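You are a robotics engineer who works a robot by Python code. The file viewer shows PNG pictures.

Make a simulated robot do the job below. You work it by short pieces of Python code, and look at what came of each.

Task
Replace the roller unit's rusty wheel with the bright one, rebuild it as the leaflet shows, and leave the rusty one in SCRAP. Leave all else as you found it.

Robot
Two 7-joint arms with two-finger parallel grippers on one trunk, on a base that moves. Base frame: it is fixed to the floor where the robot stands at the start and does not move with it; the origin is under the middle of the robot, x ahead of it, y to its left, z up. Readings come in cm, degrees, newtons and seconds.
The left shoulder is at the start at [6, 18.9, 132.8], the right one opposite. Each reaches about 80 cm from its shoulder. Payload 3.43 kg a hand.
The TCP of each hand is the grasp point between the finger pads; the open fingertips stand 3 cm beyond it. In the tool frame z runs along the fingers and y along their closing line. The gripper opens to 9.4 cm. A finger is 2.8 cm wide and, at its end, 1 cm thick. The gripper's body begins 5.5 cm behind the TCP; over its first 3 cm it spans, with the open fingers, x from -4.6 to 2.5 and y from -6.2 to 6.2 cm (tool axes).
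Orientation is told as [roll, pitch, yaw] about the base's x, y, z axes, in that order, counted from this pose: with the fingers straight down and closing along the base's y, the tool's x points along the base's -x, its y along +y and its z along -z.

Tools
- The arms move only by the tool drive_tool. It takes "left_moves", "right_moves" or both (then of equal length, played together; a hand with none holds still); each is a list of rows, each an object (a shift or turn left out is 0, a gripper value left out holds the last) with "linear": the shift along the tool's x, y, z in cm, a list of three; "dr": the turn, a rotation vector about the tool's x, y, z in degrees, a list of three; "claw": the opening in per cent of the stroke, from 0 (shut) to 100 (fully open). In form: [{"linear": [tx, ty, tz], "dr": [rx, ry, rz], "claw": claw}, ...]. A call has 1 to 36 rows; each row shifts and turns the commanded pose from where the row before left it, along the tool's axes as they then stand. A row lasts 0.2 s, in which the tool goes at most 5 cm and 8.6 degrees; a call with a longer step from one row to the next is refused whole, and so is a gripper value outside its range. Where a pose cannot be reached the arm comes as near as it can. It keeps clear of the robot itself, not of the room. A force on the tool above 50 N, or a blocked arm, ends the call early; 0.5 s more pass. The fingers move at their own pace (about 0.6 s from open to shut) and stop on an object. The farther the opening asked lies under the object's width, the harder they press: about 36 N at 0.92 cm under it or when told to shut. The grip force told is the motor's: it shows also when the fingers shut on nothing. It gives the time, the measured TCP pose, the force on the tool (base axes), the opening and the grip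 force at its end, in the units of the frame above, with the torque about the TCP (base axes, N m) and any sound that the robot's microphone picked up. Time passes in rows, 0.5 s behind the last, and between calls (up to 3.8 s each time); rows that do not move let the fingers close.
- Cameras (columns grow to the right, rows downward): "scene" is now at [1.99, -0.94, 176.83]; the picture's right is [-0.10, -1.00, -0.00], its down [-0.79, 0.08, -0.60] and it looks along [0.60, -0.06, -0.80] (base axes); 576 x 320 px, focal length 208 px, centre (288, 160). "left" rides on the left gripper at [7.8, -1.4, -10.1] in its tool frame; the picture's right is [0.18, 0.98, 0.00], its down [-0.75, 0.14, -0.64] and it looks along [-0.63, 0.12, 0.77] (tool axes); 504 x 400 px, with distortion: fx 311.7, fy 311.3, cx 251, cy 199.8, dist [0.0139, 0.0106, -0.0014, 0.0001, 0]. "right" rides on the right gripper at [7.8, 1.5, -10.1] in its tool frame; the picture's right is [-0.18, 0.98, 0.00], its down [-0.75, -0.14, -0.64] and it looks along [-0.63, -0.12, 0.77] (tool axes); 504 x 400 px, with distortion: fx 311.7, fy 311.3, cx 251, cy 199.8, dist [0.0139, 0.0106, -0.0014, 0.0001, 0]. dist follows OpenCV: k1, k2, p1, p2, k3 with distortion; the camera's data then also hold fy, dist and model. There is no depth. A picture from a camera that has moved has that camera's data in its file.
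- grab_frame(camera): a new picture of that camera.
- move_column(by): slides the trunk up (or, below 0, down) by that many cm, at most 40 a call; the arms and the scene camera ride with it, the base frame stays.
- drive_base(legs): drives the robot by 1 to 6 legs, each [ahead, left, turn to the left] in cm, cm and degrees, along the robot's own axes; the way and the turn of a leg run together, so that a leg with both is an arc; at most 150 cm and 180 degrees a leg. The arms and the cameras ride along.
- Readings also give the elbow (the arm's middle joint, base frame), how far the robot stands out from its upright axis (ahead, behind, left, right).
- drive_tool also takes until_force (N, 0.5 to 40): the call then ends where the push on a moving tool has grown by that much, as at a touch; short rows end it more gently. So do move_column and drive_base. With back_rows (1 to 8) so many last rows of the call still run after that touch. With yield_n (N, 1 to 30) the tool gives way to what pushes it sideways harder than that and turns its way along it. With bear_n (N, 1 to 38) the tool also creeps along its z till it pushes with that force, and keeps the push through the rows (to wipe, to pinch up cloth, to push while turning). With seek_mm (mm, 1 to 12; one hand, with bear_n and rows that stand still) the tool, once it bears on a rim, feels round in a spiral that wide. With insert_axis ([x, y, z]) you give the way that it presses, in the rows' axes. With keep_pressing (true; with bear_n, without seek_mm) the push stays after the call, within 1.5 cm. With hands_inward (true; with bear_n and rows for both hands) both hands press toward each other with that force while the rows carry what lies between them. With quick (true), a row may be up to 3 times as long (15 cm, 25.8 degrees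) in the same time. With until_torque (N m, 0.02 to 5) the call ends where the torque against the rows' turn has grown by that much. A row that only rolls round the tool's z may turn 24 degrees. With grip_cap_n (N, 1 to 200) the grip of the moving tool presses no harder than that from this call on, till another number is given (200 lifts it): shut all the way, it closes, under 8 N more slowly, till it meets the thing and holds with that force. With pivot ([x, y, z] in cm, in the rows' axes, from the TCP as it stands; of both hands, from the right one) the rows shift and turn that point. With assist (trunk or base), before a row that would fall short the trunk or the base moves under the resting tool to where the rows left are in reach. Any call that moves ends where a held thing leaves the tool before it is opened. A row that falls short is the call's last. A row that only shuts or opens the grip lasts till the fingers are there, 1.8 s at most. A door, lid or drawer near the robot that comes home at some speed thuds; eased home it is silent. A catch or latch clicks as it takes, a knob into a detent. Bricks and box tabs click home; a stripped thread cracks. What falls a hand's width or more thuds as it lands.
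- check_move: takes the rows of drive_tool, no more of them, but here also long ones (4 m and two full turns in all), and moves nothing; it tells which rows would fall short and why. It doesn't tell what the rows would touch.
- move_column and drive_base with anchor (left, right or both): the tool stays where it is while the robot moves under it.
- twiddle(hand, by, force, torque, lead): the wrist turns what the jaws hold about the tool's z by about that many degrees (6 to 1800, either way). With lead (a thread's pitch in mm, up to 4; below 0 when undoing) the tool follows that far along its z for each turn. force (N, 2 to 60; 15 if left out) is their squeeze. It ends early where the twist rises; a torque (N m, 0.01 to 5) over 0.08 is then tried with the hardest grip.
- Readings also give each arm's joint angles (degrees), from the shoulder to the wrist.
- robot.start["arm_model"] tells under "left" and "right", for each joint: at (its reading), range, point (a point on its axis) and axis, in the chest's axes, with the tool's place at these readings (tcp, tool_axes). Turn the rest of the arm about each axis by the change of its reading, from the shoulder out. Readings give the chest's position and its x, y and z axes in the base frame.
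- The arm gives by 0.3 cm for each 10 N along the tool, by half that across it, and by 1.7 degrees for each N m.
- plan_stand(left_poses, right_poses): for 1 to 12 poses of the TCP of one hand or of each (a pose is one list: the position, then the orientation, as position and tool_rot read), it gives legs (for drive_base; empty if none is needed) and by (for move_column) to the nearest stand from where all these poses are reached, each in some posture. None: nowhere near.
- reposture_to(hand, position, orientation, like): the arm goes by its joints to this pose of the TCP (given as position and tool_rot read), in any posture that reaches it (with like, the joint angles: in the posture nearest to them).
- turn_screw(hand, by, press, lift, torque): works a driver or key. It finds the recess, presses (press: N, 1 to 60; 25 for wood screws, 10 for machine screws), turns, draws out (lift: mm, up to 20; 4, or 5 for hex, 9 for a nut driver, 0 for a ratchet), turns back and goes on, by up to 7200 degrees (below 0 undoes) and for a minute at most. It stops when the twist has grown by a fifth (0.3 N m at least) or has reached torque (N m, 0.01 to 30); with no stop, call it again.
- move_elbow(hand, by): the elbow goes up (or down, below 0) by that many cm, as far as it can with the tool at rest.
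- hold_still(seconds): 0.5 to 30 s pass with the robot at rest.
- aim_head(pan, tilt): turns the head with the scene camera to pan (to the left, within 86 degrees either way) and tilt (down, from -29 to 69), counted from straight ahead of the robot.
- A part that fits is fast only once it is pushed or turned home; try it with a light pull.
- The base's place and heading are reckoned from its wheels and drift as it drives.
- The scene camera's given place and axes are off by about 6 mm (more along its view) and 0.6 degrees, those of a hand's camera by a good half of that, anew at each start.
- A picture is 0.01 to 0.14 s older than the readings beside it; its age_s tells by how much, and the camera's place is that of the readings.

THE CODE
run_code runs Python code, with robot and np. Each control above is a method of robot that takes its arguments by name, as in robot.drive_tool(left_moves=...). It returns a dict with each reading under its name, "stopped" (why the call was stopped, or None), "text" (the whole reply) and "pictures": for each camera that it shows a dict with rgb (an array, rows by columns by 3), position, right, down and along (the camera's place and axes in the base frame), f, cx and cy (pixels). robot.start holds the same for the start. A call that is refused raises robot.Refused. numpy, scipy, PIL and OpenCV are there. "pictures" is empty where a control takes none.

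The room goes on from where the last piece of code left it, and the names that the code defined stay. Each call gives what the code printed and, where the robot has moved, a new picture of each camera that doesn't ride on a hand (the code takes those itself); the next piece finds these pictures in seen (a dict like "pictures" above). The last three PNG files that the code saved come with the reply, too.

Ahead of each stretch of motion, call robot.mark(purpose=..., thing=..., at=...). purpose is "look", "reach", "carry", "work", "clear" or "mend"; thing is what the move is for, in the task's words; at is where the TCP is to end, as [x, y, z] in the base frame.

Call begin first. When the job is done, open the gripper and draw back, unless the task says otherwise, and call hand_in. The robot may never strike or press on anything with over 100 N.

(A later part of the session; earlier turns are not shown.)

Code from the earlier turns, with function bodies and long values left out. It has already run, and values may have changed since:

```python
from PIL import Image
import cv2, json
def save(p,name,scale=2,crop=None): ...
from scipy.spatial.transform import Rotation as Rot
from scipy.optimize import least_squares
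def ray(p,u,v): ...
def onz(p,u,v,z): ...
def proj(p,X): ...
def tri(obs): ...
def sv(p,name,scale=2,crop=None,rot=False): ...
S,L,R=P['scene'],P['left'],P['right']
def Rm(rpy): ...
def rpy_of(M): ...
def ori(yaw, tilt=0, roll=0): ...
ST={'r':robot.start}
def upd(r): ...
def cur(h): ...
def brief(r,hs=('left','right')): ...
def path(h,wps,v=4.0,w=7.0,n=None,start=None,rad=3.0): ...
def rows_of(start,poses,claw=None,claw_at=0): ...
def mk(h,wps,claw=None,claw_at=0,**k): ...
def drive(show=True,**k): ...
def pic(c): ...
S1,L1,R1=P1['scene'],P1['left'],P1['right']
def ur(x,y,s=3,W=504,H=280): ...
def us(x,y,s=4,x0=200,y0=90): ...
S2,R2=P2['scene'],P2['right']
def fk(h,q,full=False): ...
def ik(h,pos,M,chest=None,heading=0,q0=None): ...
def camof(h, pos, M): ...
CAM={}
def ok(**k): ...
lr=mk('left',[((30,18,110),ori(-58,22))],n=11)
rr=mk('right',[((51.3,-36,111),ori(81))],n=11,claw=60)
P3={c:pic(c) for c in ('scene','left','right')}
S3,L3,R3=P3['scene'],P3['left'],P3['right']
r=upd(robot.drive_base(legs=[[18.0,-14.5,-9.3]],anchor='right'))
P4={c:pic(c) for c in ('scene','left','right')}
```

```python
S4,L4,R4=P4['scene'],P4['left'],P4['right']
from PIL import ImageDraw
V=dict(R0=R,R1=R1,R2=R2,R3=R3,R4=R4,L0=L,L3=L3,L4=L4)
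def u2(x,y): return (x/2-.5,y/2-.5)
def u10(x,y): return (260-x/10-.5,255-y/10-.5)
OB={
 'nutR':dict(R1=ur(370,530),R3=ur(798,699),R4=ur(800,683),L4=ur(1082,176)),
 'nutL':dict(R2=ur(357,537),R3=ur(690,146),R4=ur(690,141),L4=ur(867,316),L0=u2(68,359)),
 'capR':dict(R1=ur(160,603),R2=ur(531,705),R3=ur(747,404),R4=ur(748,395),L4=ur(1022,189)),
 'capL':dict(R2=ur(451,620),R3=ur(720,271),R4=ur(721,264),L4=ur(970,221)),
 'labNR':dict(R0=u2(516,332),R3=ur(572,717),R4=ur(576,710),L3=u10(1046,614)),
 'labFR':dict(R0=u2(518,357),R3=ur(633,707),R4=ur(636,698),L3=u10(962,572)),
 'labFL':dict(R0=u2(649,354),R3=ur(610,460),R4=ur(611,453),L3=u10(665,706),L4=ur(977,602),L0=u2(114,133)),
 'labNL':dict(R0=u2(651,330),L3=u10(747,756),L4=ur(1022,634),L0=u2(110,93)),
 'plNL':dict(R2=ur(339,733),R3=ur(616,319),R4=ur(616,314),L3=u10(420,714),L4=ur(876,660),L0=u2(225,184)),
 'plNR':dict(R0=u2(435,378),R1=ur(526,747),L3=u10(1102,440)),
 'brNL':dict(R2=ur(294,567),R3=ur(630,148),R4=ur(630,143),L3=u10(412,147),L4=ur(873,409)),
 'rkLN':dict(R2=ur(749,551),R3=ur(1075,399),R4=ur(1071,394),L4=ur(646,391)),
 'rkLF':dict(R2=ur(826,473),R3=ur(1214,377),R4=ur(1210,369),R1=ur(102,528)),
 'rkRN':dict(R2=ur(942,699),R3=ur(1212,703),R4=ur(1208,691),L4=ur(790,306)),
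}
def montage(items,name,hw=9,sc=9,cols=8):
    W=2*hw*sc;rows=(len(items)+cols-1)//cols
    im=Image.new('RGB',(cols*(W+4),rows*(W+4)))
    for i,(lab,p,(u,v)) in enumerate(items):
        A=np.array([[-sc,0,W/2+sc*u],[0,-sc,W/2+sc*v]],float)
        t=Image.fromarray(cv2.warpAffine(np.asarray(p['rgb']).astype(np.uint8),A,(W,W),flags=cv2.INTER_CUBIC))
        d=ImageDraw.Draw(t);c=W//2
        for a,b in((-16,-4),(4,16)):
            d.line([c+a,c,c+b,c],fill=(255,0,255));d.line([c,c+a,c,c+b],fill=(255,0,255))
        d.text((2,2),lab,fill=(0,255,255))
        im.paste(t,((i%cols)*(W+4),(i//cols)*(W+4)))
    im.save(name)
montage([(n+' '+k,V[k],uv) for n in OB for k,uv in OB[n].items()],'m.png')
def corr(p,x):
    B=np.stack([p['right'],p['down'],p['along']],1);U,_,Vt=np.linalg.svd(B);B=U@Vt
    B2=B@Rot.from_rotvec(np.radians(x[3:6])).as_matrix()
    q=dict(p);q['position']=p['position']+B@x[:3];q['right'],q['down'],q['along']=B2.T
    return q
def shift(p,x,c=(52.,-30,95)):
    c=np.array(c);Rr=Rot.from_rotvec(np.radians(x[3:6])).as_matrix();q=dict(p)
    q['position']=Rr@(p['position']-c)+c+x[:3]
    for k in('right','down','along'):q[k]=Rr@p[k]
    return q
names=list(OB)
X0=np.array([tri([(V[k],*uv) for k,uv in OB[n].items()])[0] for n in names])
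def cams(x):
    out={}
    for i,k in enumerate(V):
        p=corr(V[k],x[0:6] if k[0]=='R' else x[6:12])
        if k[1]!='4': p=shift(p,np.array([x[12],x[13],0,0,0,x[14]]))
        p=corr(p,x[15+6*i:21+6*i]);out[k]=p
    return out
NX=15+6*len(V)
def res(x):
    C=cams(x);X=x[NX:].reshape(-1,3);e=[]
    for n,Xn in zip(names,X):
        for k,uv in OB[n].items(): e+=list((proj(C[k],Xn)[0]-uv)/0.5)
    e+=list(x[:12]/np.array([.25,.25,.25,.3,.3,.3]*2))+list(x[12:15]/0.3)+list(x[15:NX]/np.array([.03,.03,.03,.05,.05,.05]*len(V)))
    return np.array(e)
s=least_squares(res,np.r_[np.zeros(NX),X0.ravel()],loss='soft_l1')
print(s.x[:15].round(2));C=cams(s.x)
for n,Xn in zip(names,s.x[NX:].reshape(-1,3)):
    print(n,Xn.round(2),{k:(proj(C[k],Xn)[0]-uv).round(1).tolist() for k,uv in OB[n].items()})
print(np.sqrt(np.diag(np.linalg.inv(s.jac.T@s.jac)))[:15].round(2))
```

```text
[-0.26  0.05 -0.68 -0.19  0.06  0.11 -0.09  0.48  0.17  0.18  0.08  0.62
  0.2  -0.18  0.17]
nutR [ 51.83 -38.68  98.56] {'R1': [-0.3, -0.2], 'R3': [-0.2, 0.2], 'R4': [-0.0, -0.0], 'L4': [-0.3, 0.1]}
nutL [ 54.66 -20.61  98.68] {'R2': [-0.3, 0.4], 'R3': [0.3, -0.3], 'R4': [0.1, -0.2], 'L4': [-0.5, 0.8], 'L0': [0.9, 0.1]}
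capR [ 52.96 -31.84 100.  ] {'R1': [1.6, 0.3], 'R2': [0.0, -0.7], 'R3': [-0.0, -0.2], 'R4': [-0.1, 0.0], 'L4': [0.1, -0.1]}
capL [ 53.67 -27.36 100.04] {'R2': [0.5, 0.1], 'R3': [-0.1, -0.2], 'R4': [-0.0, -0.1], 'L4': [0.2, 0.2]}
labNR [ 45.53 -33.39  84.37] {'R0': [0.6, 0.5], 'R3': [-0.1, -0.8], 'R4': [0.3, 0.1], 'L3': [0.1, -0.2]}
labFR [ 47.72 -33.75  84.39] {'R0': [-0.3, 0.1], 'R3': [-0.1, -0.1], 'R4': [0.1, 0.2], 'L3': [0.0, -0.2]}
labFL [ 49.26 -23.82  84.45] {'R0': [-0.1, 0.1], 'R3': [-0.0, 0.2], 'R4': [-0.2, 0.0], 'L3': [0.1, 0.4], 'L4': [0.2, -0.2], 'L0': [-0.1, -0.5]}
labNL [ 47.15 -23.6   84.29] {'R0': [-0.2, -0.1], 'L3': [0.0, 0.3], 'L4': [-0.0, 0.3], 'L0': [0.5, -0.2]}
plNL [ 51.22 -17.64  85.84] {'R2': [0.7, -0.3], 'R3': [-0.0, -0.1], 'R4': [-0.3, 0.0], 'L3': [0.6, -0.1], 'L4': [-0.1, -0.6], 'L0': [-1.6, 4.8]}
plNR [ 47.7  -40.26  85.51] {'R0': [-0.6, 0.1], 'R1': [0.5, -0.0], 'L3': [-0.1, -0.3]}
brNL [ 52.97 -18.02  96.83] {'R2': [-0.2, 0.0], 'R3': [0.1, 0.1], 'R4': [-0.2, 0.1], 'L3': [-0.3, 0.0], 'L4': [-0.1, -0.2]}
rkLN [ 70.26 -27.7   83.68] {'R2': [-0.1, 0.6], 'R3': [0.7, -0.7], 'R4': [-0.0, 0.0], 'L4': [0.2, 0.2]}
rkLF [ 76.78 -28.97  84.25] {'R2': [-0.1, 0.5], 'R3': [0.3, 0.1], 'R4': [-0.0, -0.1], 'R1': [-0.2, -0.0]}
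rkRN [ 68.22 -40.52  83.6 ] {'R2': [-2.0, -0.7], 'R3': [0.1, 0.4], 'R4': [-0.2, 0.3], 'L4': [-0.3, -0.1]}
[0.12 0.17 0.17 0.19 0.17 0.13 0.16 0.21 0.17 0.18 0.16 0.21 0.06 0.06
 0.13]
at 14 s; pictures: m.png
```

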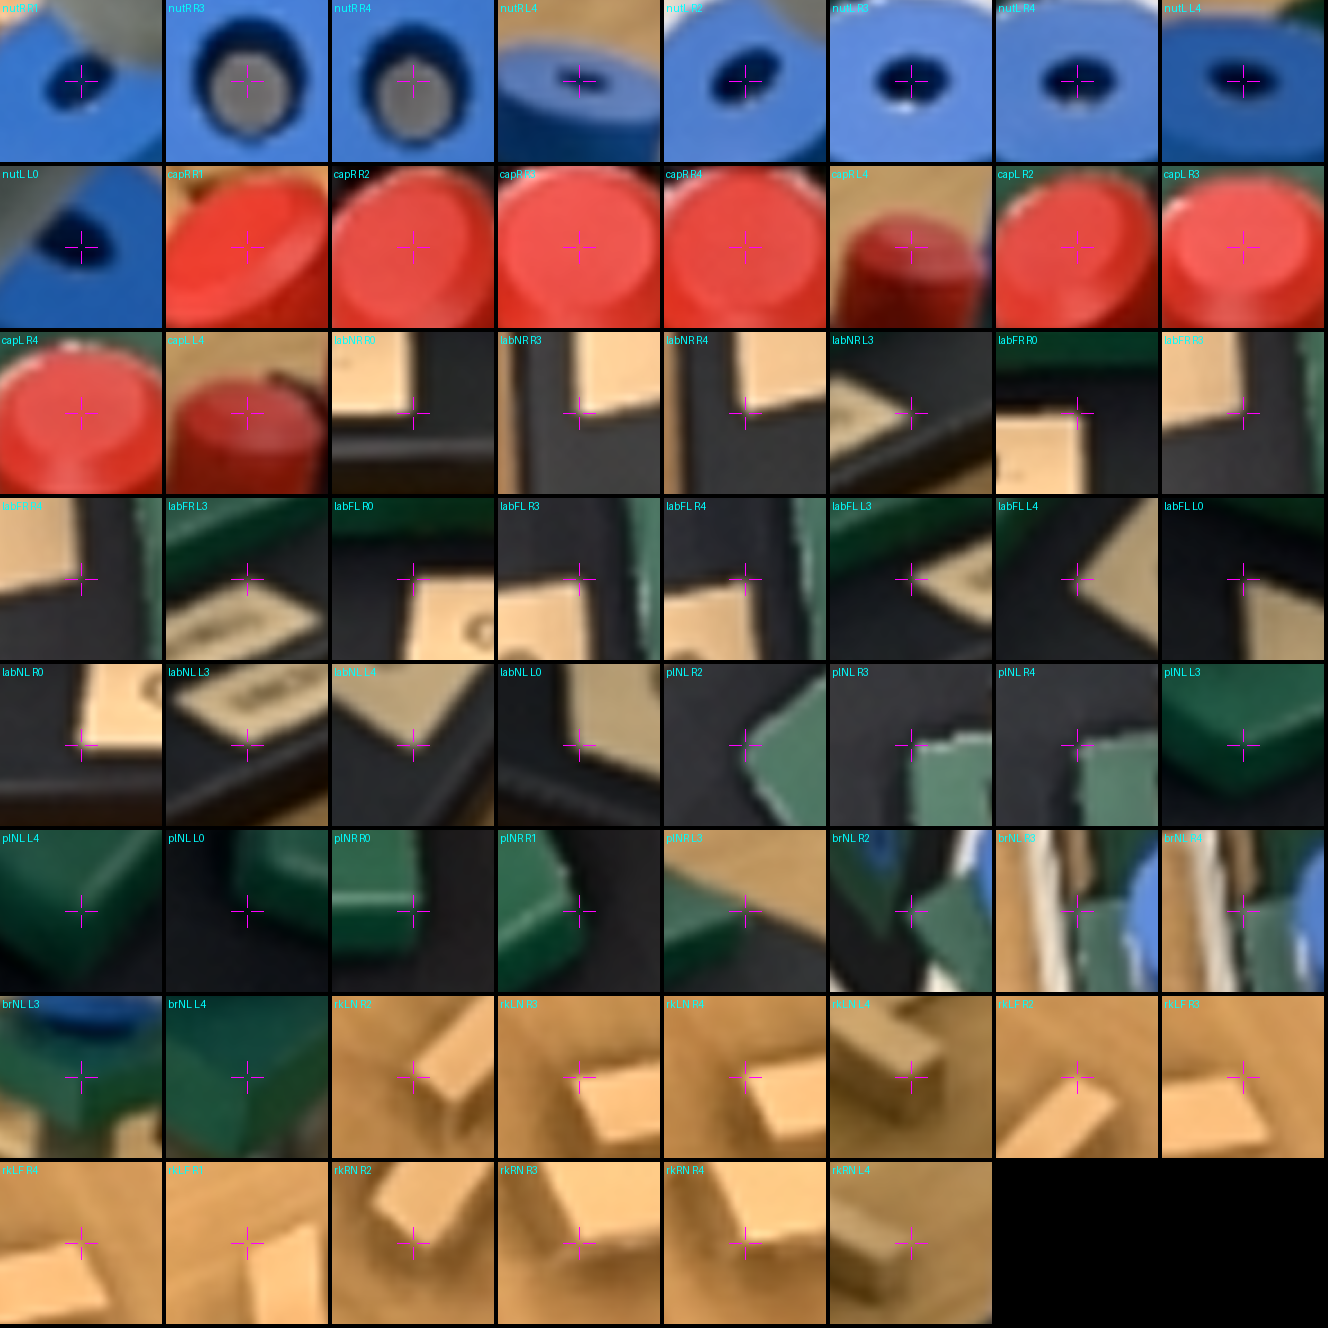

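```python
XC=s.x.copy()
def grid(p,name,u0,v0,u1,v1,sc=8,pts=None,step=10,gamma=1.0,ret=False):
    # rotated 180 view with axes labelled in original pixels
    W=int((u1-u0)*sc);H=int((v1-v0)*sc)
    A=np.array([[-sc,0,sc*u1],[0,-sc,sc*v1]],float)
    img=(255*(np.asarray(p['rgb'])/255.)**gamma).astype(np.uint8)
    t=Image.fromarray(cv2.warpAffine(img,A,(W,H),flags=cv2.INTER_CUBIC));d=ImageDraw.Draw(t)
    for u in range(int(np.ceil(u0/step))*step,int(u1),step):
        x=sc*(u1-u);d.line([x,0,x,8],fill=(0,255,255));d.text((x+2,8),str(u),fill=(0,255,255))
    for v in range(int(np.ceil(v0/step))*step,int(v1),step):
        y=sc*(v1-v);d.line([0,y,8,y],fill=(0,255,255));d.text((10,y-4),str(v),fill=(0,255,255))
    if pts is not None:
        for u,v in pts:
            x=sc*(u1-u);y=sc*(v1-v);d.ellipse([x-1,y-1,x+1,y+1],fill=(255,0,255))
    if ret: return t
    t.save(name)
def toolcam(h,x=None):
    c=camof(h,np.zeros(3),np.eye(3))
    return c if x is None else corr(c,x)
ims=[]
for p,g in((R2,9.43),(R4,5.6)):
    pts=[]
    for sy in(-1,1):
        for z in np.arange(-3,3.01,.5):
            for x in(-1.4,1.4): pts.append([x,sy*g/2,z])
        for x in np.arange(-1.4,1.41,.35): pts.append([x,sy*g/2,3])
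    ims.append(grid(p,'',120,90,400,250,5,proj(toolcam('right',XC[:6]),pts),ret=True))
ims[0].save('a.png');ims[1].save('b.png')
```

```text
at 14 s; pictures: a.png, b.png
```

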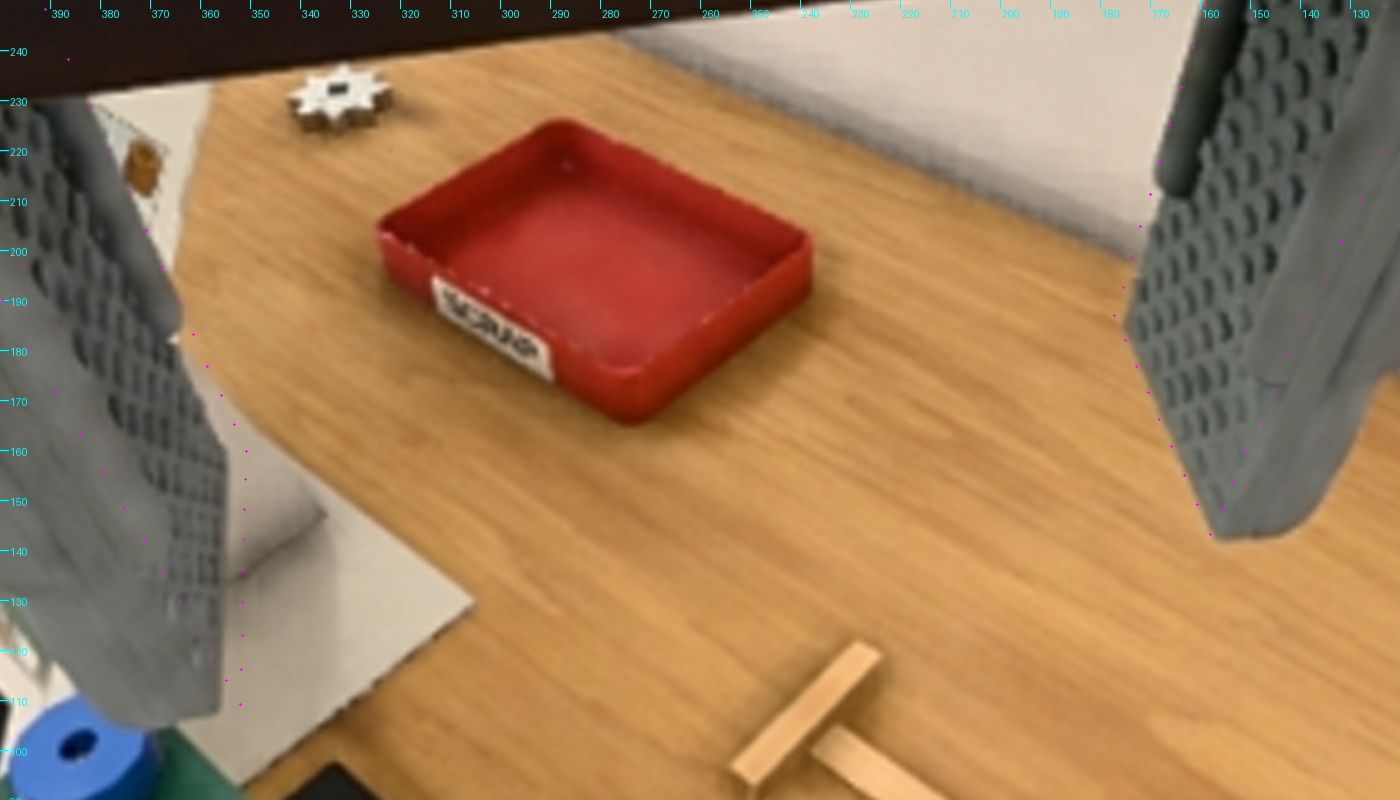

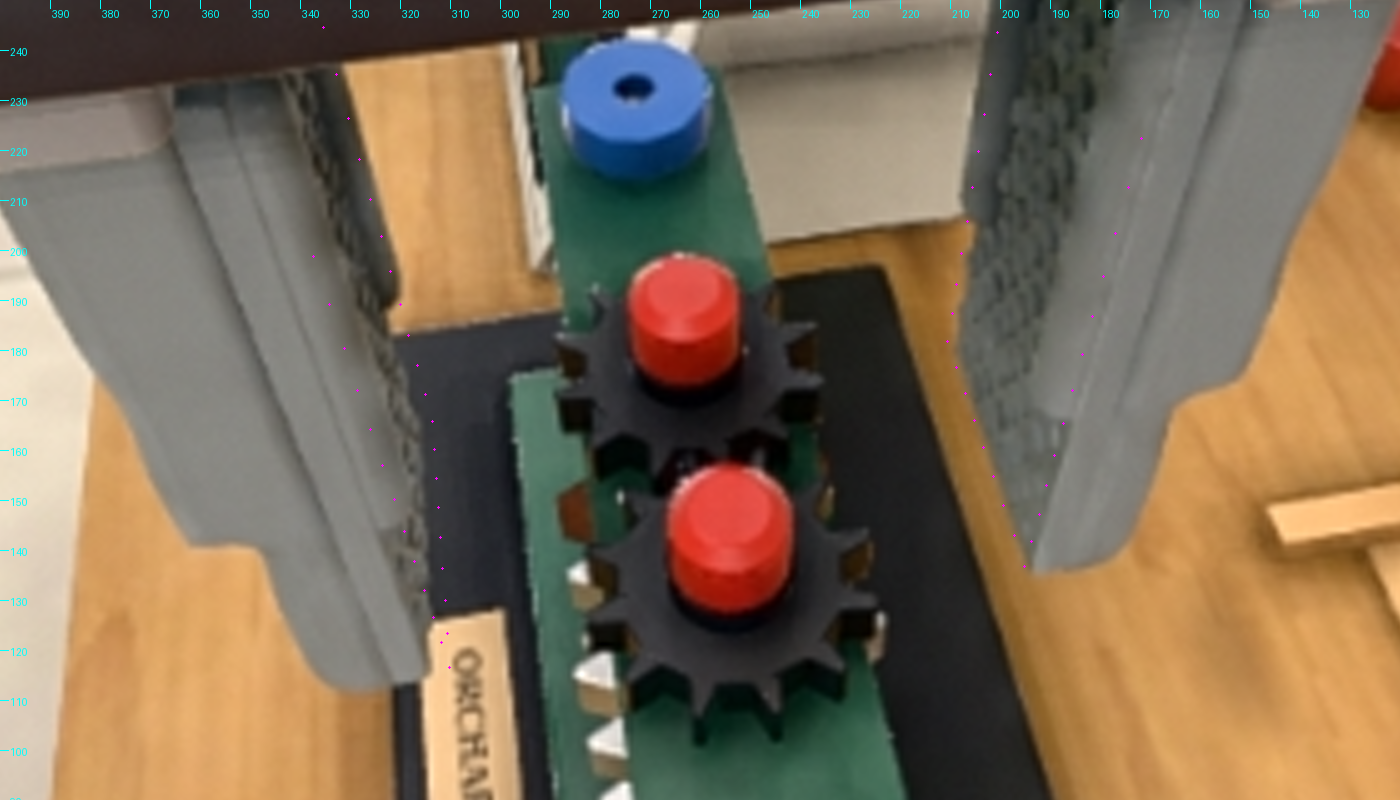

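```python
FO=[(9.43,1,'n',(355.8,107.4)),(9.43,1,'f',(354.6,158)),(9.43,-1,'n',(156.6,142)),(9.43,-1,'f',(175,185)),
    (5.6,1,'n',(313.8,114.4)),(5.6,-1,'n',(193.6,135.4)),(5.6,-1,'f',(208.4,181))]
BO=[(-1,0,u2(163,591)),(-1,1,u2(308,575)),(1,1,u2(694,530)),(1,0,u2(870,510))]
OB['plNL'].pop('L0');OB['rkRN'].pop('R2');OB['rkLF'].pop('R1')
NP=len(names)*3
def res2(x):
    e=list(res(x[:NX+NP]));f=x[NX+NP:];tc=toolcam('right',x[:6])
    w,x0,zt,dy,bx,bz,b0,b1=f
    for g,sy,k,uv in FO:
        e+=list((proj(tc,[x0+(w if k=='n' else -w),sy*(g/2+dy),zt])[0]-uv)/0.6)
    for sy,k,uv in BO: e+=list((proj(tc,[bx,sy*(b0,b1)[k],bz])[0]-uv)/0.5)
    e+=[(w-1.38)/.05,x0/.08,(zt-3)/.08,dy/.2,(bx-2.5)/.3]
    X=dict(zip(names,x[NX:NX+NP].reshape(-1,3)))
    e+=[(X['nutR'][2]-X['nutL'][2])/.02,(X['capR'][2]-X['capL'][2])/.02]+[(X['labNR'][2]-X[k][2])/.02 for k in('labFR','labFL','labNL')]
    e+=list(((X['nutR']+X['nutL']-X['capR']-X['capL'])[:2])/.06)
    return np.array(e)
s2=least_squares(res2,np.r_[s.x,1.38,0,3,0,2.5,-5.7,3.7,2],loss='soft_l1')
print(s2.x[:15].round(2),s2.x[NX+NP:].round(2));C=cams(s2.x)
for n,Xn in zip(names,s2.x[NX:NX+NP].reshape(-1,3)):
    print(n,Xn.round(2),{k:(proj(C[k],Xn)[0]-uv).round(1).tolist() for k,uv in OB[n].items()})
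print(np.sqrt(np.diag(np.linalg.inv(s2.jac.T@s2.jac)))[:15].round(2))
print(s2.fun[-35:].round(1))
print(s2.x[15:NX].reshape(-1,6).round(2))
```

```text
[-0.33  0.11 -0.6  -0.12  0.17  0.03  0.01  0.39  0.16  0.15  0.06  0.46
  0.19 -0.13  0.24] [ 1.38  0.01  3.02  0.12  2.47 -6.41  4.    2.2 ]
nutR [ 51.9  -38.63  98.56] {'R1': [-0.2, -0.0], 'R3': [-0.2, 0.2], 'R4': [-0.0, 0.1], 'L4': [-0.2, 0.2]}
nutL [ 54.72 -20.51  98.57] {'R2': [-0.5, 0.4], 'R3': [0.2, -0.3], 'R4': [0.1, -0.2], 'L4': [-0.2, 0.2], 'L0': [1.2, 0.2]}
capR [ 53.  -31.8 100. ] {'R1': [1.5, 0.5], 'R2': [0.0, -0.9], 'R3': [0.1, -0.2], 'R4': [0.1, 0.0], 'L4': [-0.1, 0.1]}
capL [ 53.71 -27.31 100.  ] {'R2': [0.4, -0.1], 'R3': [-0.0, -0.3], 'R4': [0.1, -0.2], 'L4': [0.1, 0.1]}
labNR [ 45.59 -33.37  84.34] {'R0': [0.4, 0.6], 'R3': [-0.0, -0.8], 'R4': [0.2, 0.2], 'L3': [0.1, -0.2]}
labFR [ 47.78 -33.72  84.34] {'R0': [-0.5, 0.1], 'R3': [-0.0, -0.0], 'R4': [0.1, 0.2], 'L3': [0.0, -0.3]}
labFL [ 49.29 -23.77  84.34] {'R0': [-0.3, -0.1], 'R3': [0.0, 0.2], 'R4': [-0.2, -0.1], 'L3': [0.2, 0.1], 'L4': [0.4, -0.6], 'L0': [-0.2, -0.4]}
labNL [ 47.13 -23.5   84.34] {'R0': [0.2, -0.0], 'L3': [-0.1, 0.5], 'L4': [-0.2, 0.2], 'L0': [0.1, 0.1]}
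plNL [ 51.25 -17.64  85.81] {'R2': [0.3, -0.2], 'R3': [-0.1, -0.0], 'R4': [-0.4, -0.0], 'L3': [0.4, 0.2], 'L4': [-0.2, -0.1]}
plNR [ 47.75 -40.21  85.5 ] {'R0': [-0.7, 0.2], 'R1': [0.5, -0.1], 'L3': [-0.1, -0.4]}
brNL [ 53.   -17.97  96.77] {'R2': [-0.4, 0.0], 'R3': [0.1, 0.3], 'R4': [-0.2, 0.2], 'L3': [-0.4, -0.0], 'L4': [-0.2, -0.3]}
rkLN [ 70.28 -27.62  83.64] {'R2': [-0.2, 0.5], 'R3': [0.8, -0.7], 'R4': [0.1, 0.0], 'L4': [0.3, 0.2]}
rkLF [ 74.38 -30.21  87.51] {'R2': [-0.0, -0.0], 'R3': [0.1, 0.0], 'R4': [-0.1, 0.0]}
rkRN [ 68.27 -40.48  83.54] {'R3': [0.1, 0.1], 'R4': [-0.3, 0.0], 'L4': [-0.2, -0.2]}
[0.04 0.09 0.12 0.18 0.13 0.08 0.13 0.17 0.14 0.15 0.14 0.19 0.06 0.06
 0.13]
[-0.1  0.3 -0.3 -0.6 -0.3 -0.7 -0.1  0.3  1.   0.   0.5 -0.2  0.3  0.7
 -0.9  0.6  1.  -0.5 -0.2 -0.4 -0.2  0.3 -0.2  0.1  0.2  0.2  0.6 -0.1
 -0.2 -0.1 -0.  -0.2  0.2 -1.5 -0.3]
[[-0.01  0.01  0.   -0.04 -0.03 -0.  ]
 [ 0.03  0.01 -0.01 -0.01  0.08  0.03]
 [-0.01 -0.01 -0.    0.01 -0.02 -0.  ]
 [ 0.02 -0.05  0.    0.09  0.08  0.  ]
 [-0.01  0.01  0.01 -0.02 -0.05 -0.  ]
 [ 0.02  0.    0.01  0.    0.04  0.  ]
 [ 0.   -0.    0.    0.01  0.    0.01]
 [-0.02  0.   -0.01 -0.01 -0.04 -0.  ]]
at 14 s; pictures: none, as the robot has not moved
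```

```python
XC=s2.x.copy()
MT={'right':XC[:6].copy(),'left':XC[6:12].copy()}
def cp(c):
    p=pic(c)
    return corr(p,MT[c]) if c in MT else p
U=dict(c=np.array([53.33,-29.56]),yaw=-8.85)
def W(s,t,z,Uf=None):
    Uf=Uf or U;a=np.radians(Uf['yaw']);s=np.asarray(s,float);t=np.asarray(t,float)
    return np.stack(np.broadcast_arrays(Uf['c'][0]+s*np.cos(a)-t*np.sin(a),Uf['c'][1]+s*np.sin(a)+t*np.cos(a),z),-1).astype(float)
def toU(X,Uf=None):
    Uf=Uf or U;a=np.radians(Uf['yaw']);X=np.asarray(X,float);d=X[...,:2]-Uf['c']
    return np.stack([d[...,0]*np.cos(a)+d[...,1]*np.sin(a),-d[...,0]*np.sin(a)+d[...,1]*np.cos(a),X[...,2]],-1)
def circ(s,t,z,r,n=36):
    a=np.linspace(0,2*np.pi,n,endpoint=False);return W(s+r*np.cos(a),t+r*np.sin(a),z)
def ortho(p,z,s0,t0,hs=4,ht=4,sc=80,gamma=1.0,step=1,frame=None):
    # top view: s up, t to the left
    H,Wd=int(2*hs*sc),int(2*ht*sc)
    jj,ii=np.meshgrid(np.arange(Wd),np.arange(H))
    X=(frame or W)(s0+hs-ii/sc,t0+ht-jj/sc,z)
    uv=proj(p,X.reshape(-1,3)).reshape(H,Wd,2).astype(np.float32)
    img=(255*(np.asarray(p['rgb'])/255.)**gamma).astype(np.uint8)
    t=Image.fromarray(cv2.remap(img,uv[...,0],uv[...,1],cv2.INTER_CUBIC));d=ImageDraw.Draw(t)
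    for a in np.arange(np.ceil((s0-hs)/step)*step,s0+hs,step):
        y=(s0+hs-a)*sc;d.text((2,y-5),'%g'%a,fill=(0,255,255))
        for b in np.arange(np.ceil((t0-ht)/step)*step,t0+ht,step):
            x=(t0+ht-b)*sc;d.ellipse([x-1,y-1,x+1,y+1],fill=(0,255,255))
    for b in np.arange(np.ceil((t0-ht)/step)*step,t0+ht,step): d.text(((t0+ht-b)*sc-4,2),'%g'%b,fill=(0,255,255))
    return t
def cat(ims,name,vert=False):
    if vert:
        o=Image.new('RGB',(max(i.width for i in ims),sum(i.height+4 for i in ims)));y=0
        for i in ims:o.paste(i,(0,y));y+=i.height+4
    else:
        o=Image.new('RGB',(sum(i.width+4 for i in ims),max(i.height for i in ims)));x=0
        for i in ims:o.paste(i,(x,0));x+=i.width+4
    if name:o.save(name)
    return o
R4c,L4c=C['R4'],C['L4']
pts=np.vstack([circ(0,t,z,r) for t in(2.275,-2.275) for z,r in((99.85,.92),(98.5,.92),(97.8,2.6),(96.9,2.6))]+[circ(0,t,z,1.5) for t in(9.17,-9.17) for z in(98.56,97.1)])
grid(L4c,'a.png',125,130,255,235,10,proj(L4c,pts),gamma=0.55)
cat([ortho(R4c,97.8,0,-3,4,9,80,.55),ortho(R4c,96.85,0,0,3,12.5,57,.7)],'b.png',True)
```

```text
at 14 s; pictures: a.png, b.png
```

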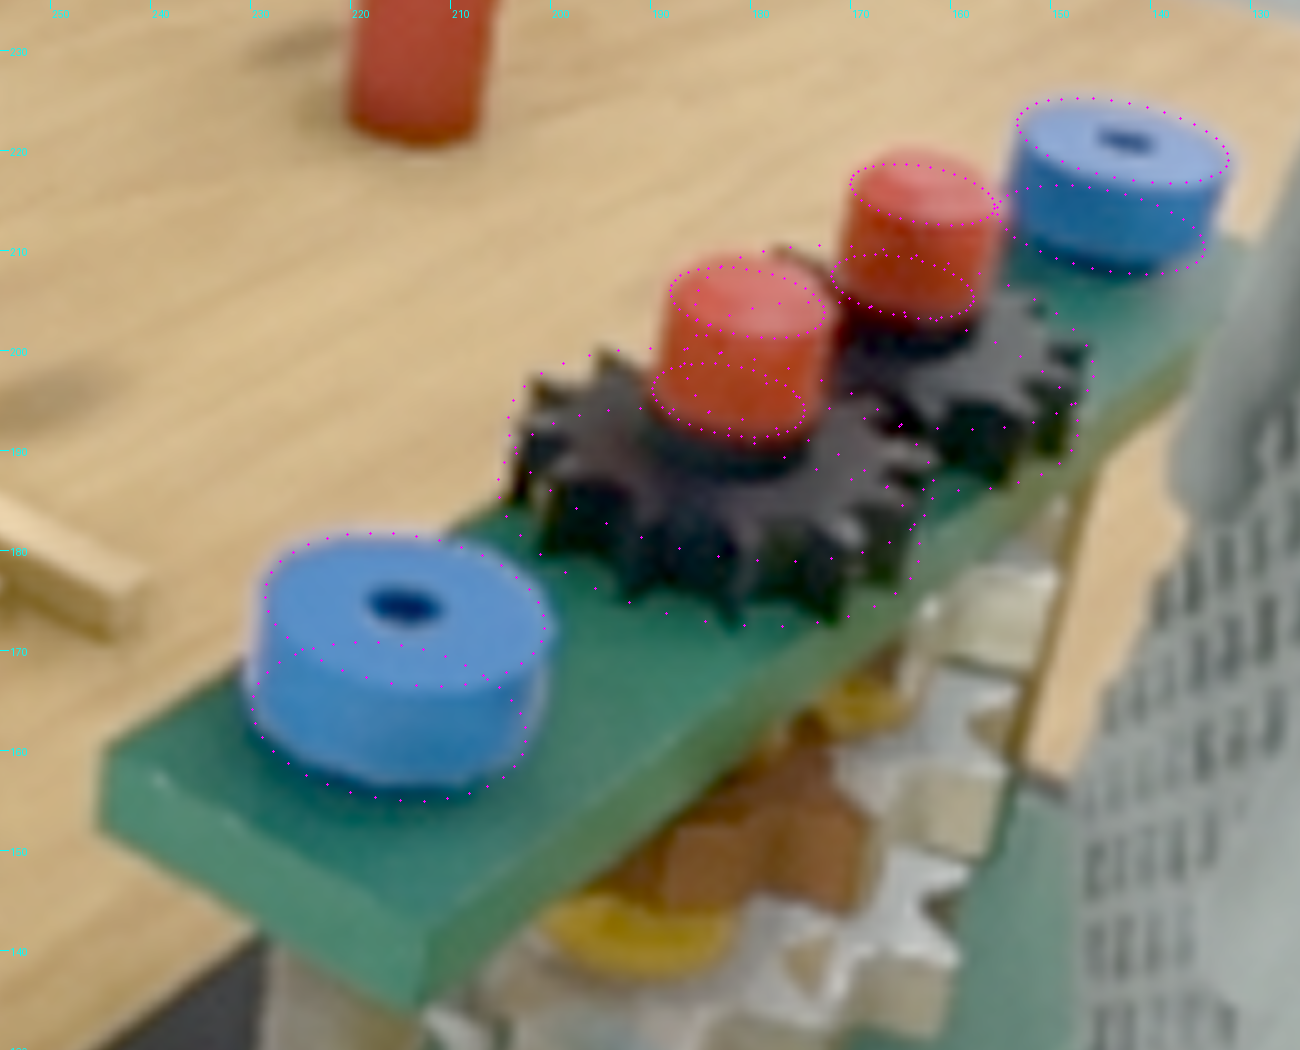

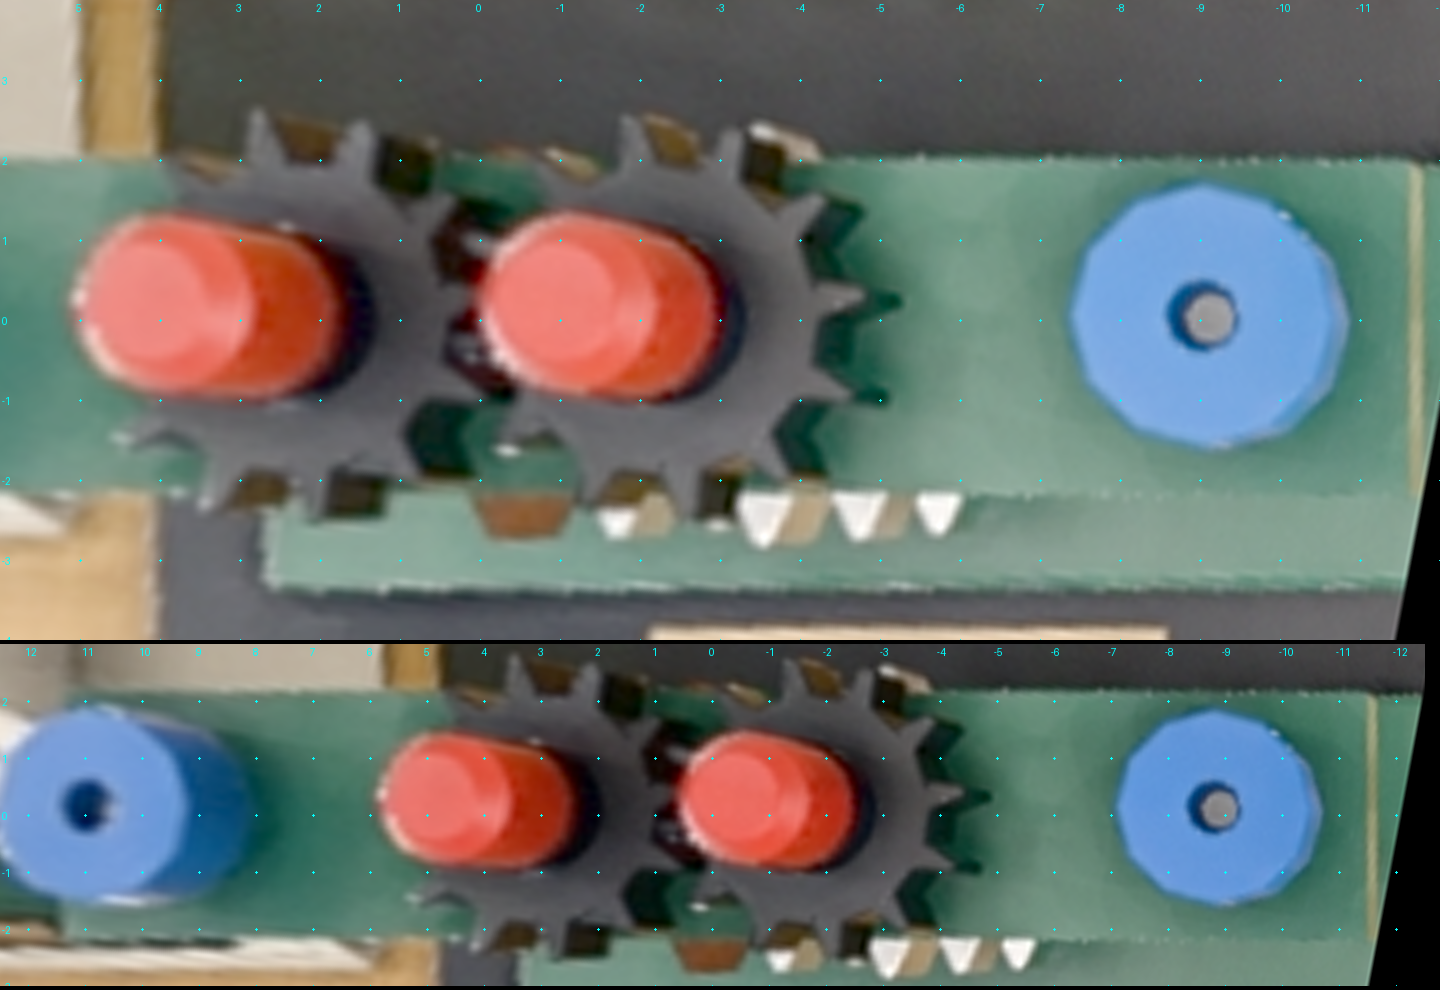

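```python
def YO(d=0,Uf=None): return ori((Uf or U)['yaw']+90+d)
LOG=[]
def go(wps,claw=None,claw_at=0,h='right',v=4.0,w=7.0,n=None,rad=3.0,chk=True,tail=0,**k):
    rows=mk(h,wps,claw=claw,claw_at=claw_at,v=v,w=w,n=n,rad=rad)+[{'linear':[0,0,0]}]*tail
    if chk: ok(**{h+'_moves':rows})
    r=drive(False,**{h+'_moves':rows},**k)
    rep(r,h,wps[-1][0]);return r
def rep(r,h='right',tgt=None):
    p=np.array(r[h+'_position']);ro=r[h+'_tool_rot']
    known=('t:','left_','right_','trunk travel','robot x','stands out','chest','head pan','left joints','right joints')
    print('t',r['t'],'U',toU(p).round(2),'rot',ro,'err',None if tgt is None else (toU(p)-toU(np.array(tgt))).round(2),'F',r[h+'_ft_force'],'T',r[h+'_torque'],'gap',r[h+'_finger_gap'],'gf',r[h+'_gripper_force'],'stop',r['stopped'],[l for l in r['text'].split('\n') if not l.startswith(known)])
def look(tag):
    d={c:cp(c) for c in('left','right')};d['pose']=cur('right');d['r']=ST['r'];PIC[tag]=d;return d
PIC={}
robot.mark(purpose='reach',thing='right red cap',at=W(0,-2.275,101.7).tolist())
r=go([(W(0,-2.275,106.5),YO()),(W(0,-2.275,104.5),None)],claw=42,v=3,rad=1.5)
d=look('capR_pre')
pts=np.vstack([circ(0,t,z,r) for t in(2.275,-2.275) for z,r in((100,.75),(98.45,1.0))]+[circ(0,t,z,.37,16) for t in(9.17,-9.17) for z in(98.56,)])
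a=grid(d['right'],'',170,20,340,250,4.5,proj(d['right'],pts),ret=True)
b=grid(d['left'],'',110,110,270,270,5,proj(d['left'],pts),ret=True)
cat([a,b],'a.png');
```

```text
t 16.1 U [ 5.0000e-02 -2.5300e+00  1.0444e+02] rot [0.1, 0.1, 81.0] err [ 0.05 -0.26 -0.06] F [0.4, 0.1, -1.2] T [0.02, 0.0, 0.02] gap 3.86 gf 0.0 stop None []
at 16 s; pictures: scene, a.png
```

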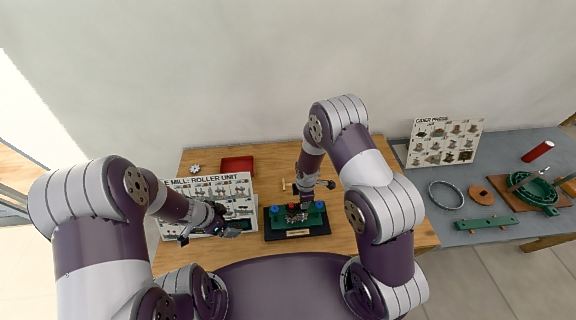

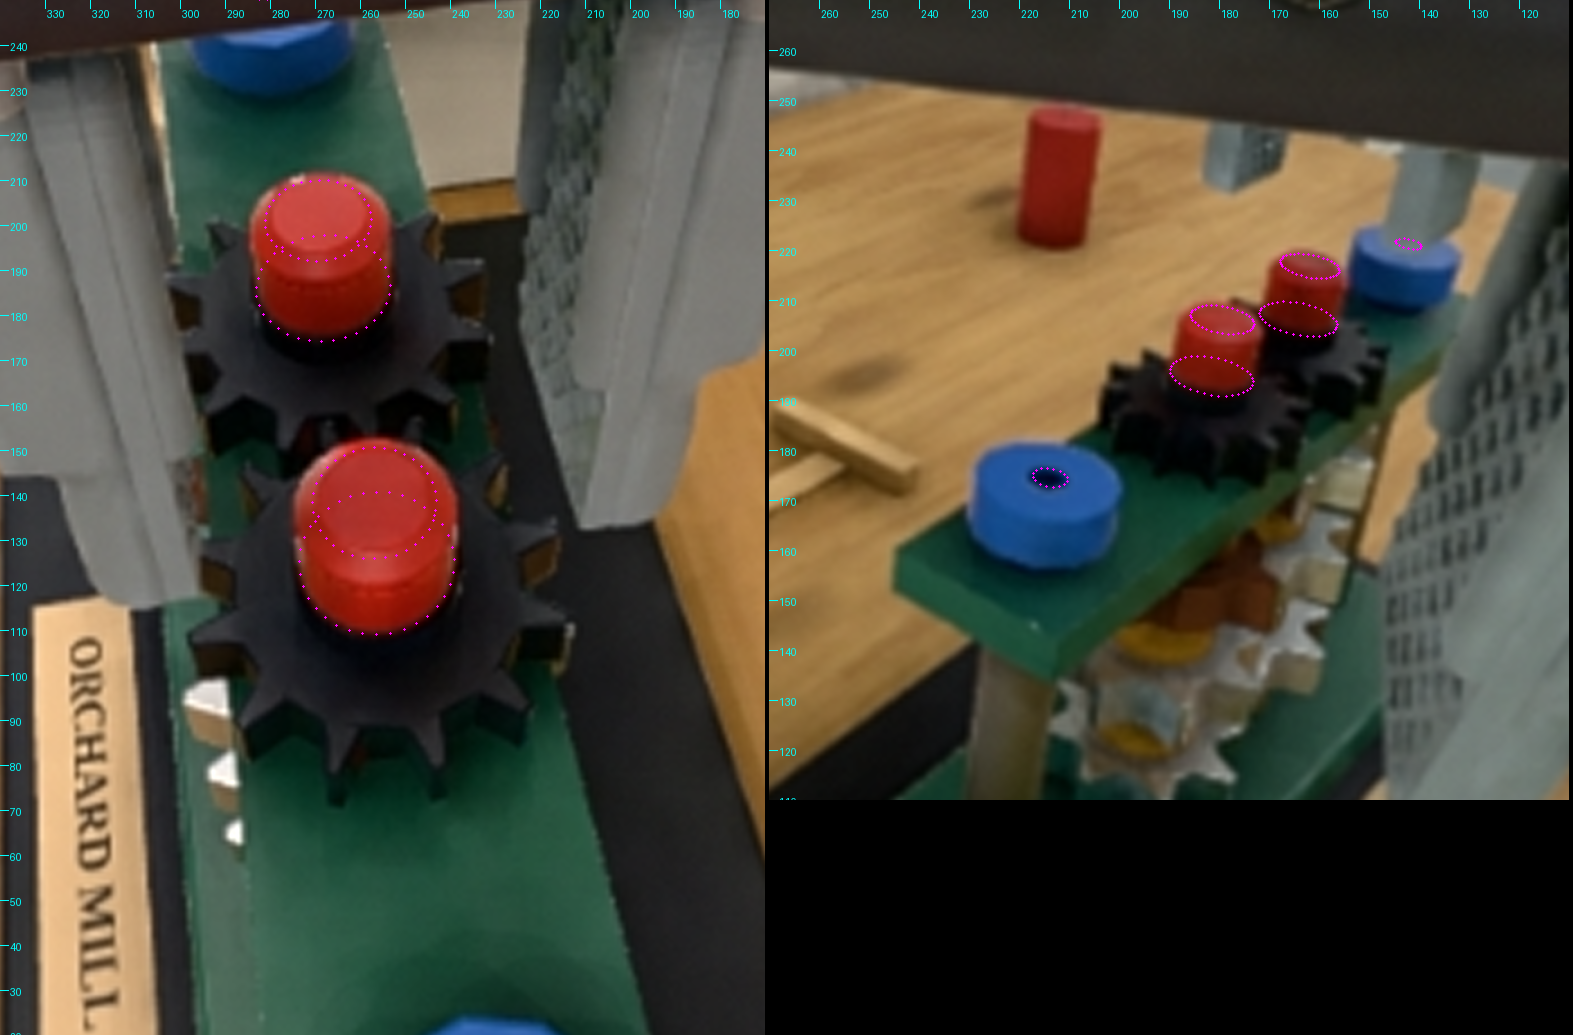

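```python
np.set_printoptions(suppress=True,linewidth=160)
def pose_now(h='right'):
    p=pic(h);B=np.stack([p['right'],p['down'],p['along']],1)
    M=B@CAM[h]['R'].T;u,_,vt=np.linalg.svd(M);M=u@vt
    return p['position']-M@CAM[h]['p'],M
p,M=pose_now();print(toU(p),rpy_of(M))
for nm,pp in(('R4',R4),('R3',R3),('R2',R2),('R1',R1),('now',pic('right'))):
    B=np.stack([pp['right'],pp['down'],pp['along']],1);M=B@CAM['right']['R'].T
    print(nm,(pp['position']-M@CAM['right']['p']).round(2),rpy_of(M).round(2))
print(ST['r']['right_position'],ST['r']['right_tool_rot'],ST['r']['chest position'],ST['r']['robot x, y, heading'])
print(robot.grab_frame(camera='right').keys())
```

```text
[ -0.01659873  -2.39342743 104.47036503] [ 0.05896939  0.10477557 80.98218511]
R4 [ 51.36 -36.23 111.24] [-0.01  0.06 81.07]
R3 [ 51.36 -35.74 111.19] [-0.23 -0.07 80.93]
R2 [ 53.4  -40.48 120.61] [  0.1  -13.11  43.07]
R1 [ 31.75 -41.87 120.16] [ -0.08 -14.29 -32.01]
now [ 52.94 -31.92 104.47] [ 0.06  0.1  80.98]
[52.99, -32.07, 104.44] [0.1, 0.1, 81.0] [17.03, -16.27, 133.11] [16.55, -16.64, -9.0]
dict_keys(['stopped', 'text', 'taken', 'pictures'])
at 16 s; pictures: none, as the robot has not moved
```

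```python
def cur(h): return pose_now(h)
def settled(h='right'):
    p,M=cur(h);print('  settled U',toU(p).round(2),'rpy',rpy_of(M).round(2));return p,M
def grip(claw=0,h='right',**k):
    r=drive(False,**{h+'_moves':[{'linear':[0,0,0],'claw':claw}]},**k);rep(r,h);return r
def view(d,name='a.png',pts=None,lb=(110,110,270,270),g=1.0):
    a=grid(d['right'],'',170,40,340,250,4.5,None if pts is None else proj(d['right'],pts),ret=True,gamma=g)
    b=grid(d['left'],'',*lb,800/(lb[2]-lb[0]),None if pts is None else proj(d['left'],pts),ret=True,gamma=g)
    cat([a,b],name)
r=go([(W(0,-2.275,101.7),YO())],v=1.5);settled()
r=grip(0);settled()
d=look('capR_grip');view(d,pts=pts)
```

```text
t 17.2 U [ -0.    -2.4  101.61] rot [0.2, 0.2, 81.5] err [-0.   -0.12 -0.09] F [0.1, 0.9, 0.0] T [0.01, 0.02, 0.02] gap 3.86 gf 0.0 stop None []
  settled U [ -0.1   -2.25 101.78] rpy [ 0.13  0.28 81.52]
t 17.8 U [  0.01  -2.39 101.65] rot [0.2, -0.3, 81.6] err None F [-0.4, -0.2, 0.1] T [0.0, 0.01, 0.0] gap 1.9 gf 36.4 stop None []
  settled U [ -0.02  -2.3  101.7 ] rpy [ 0.11 -0.19 81.53]
at 18 s; pictures: scene, a.png
```

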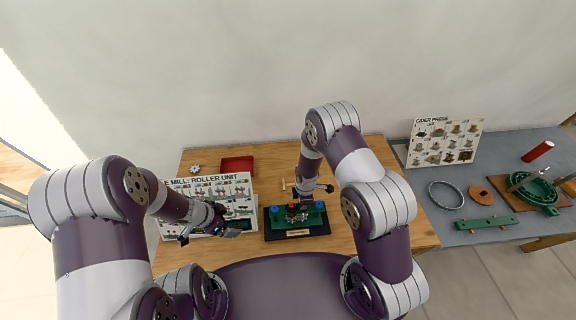

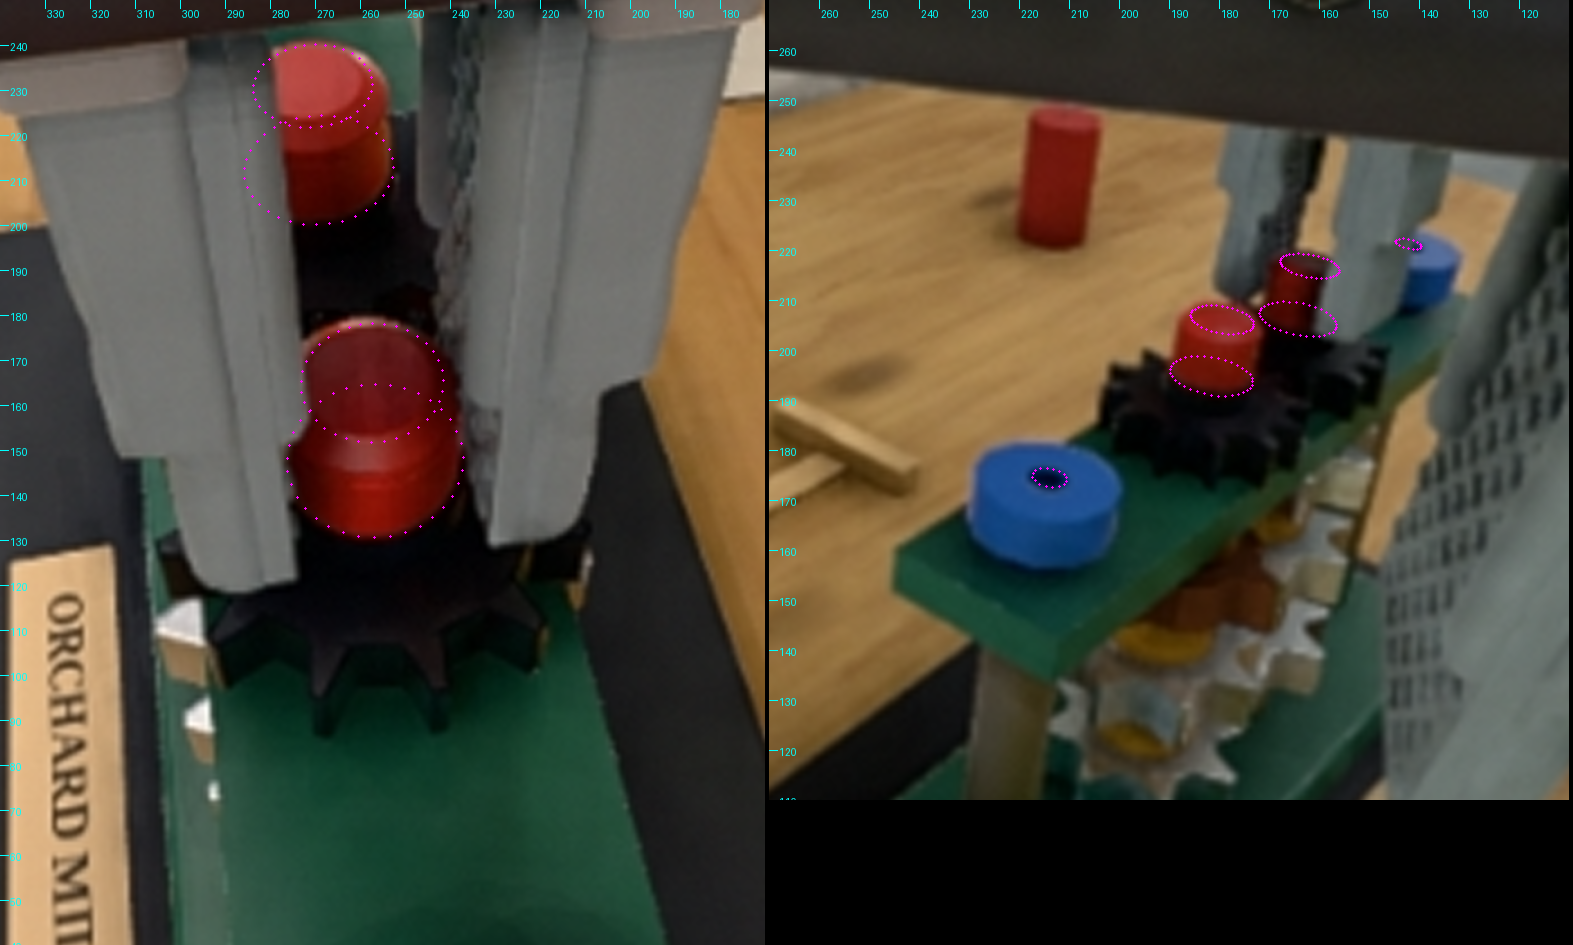

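```python
G={}
G['capR']=cur('right')
robot.mark(purpose='work',thing='right red cap',at=W(0,-2.275,104.2).tolist())
r=drive(False,right_moves=[{'linear':[0,0,-0.25]}]*4+[{'linear':[0,0,-0.5]}]*3,until_force=22);rep(r);settled()
d=look('capR_up');view(d)
```

```text
t 19.6 U [ -0.02  -2.37 104.12] rot [0.2, -0.3, 81.6] err None F [-0.4, -0.1, 0.6] T [0.03, -0.01, -0.03] gap 1.9 gf 35.9 stop None ['heard: pop']
  settled U [ -0.24  -2.24 104.19] rpy [ 0.18 -0.17 81.52]
at 20 s; pictures: scene, a.png
```

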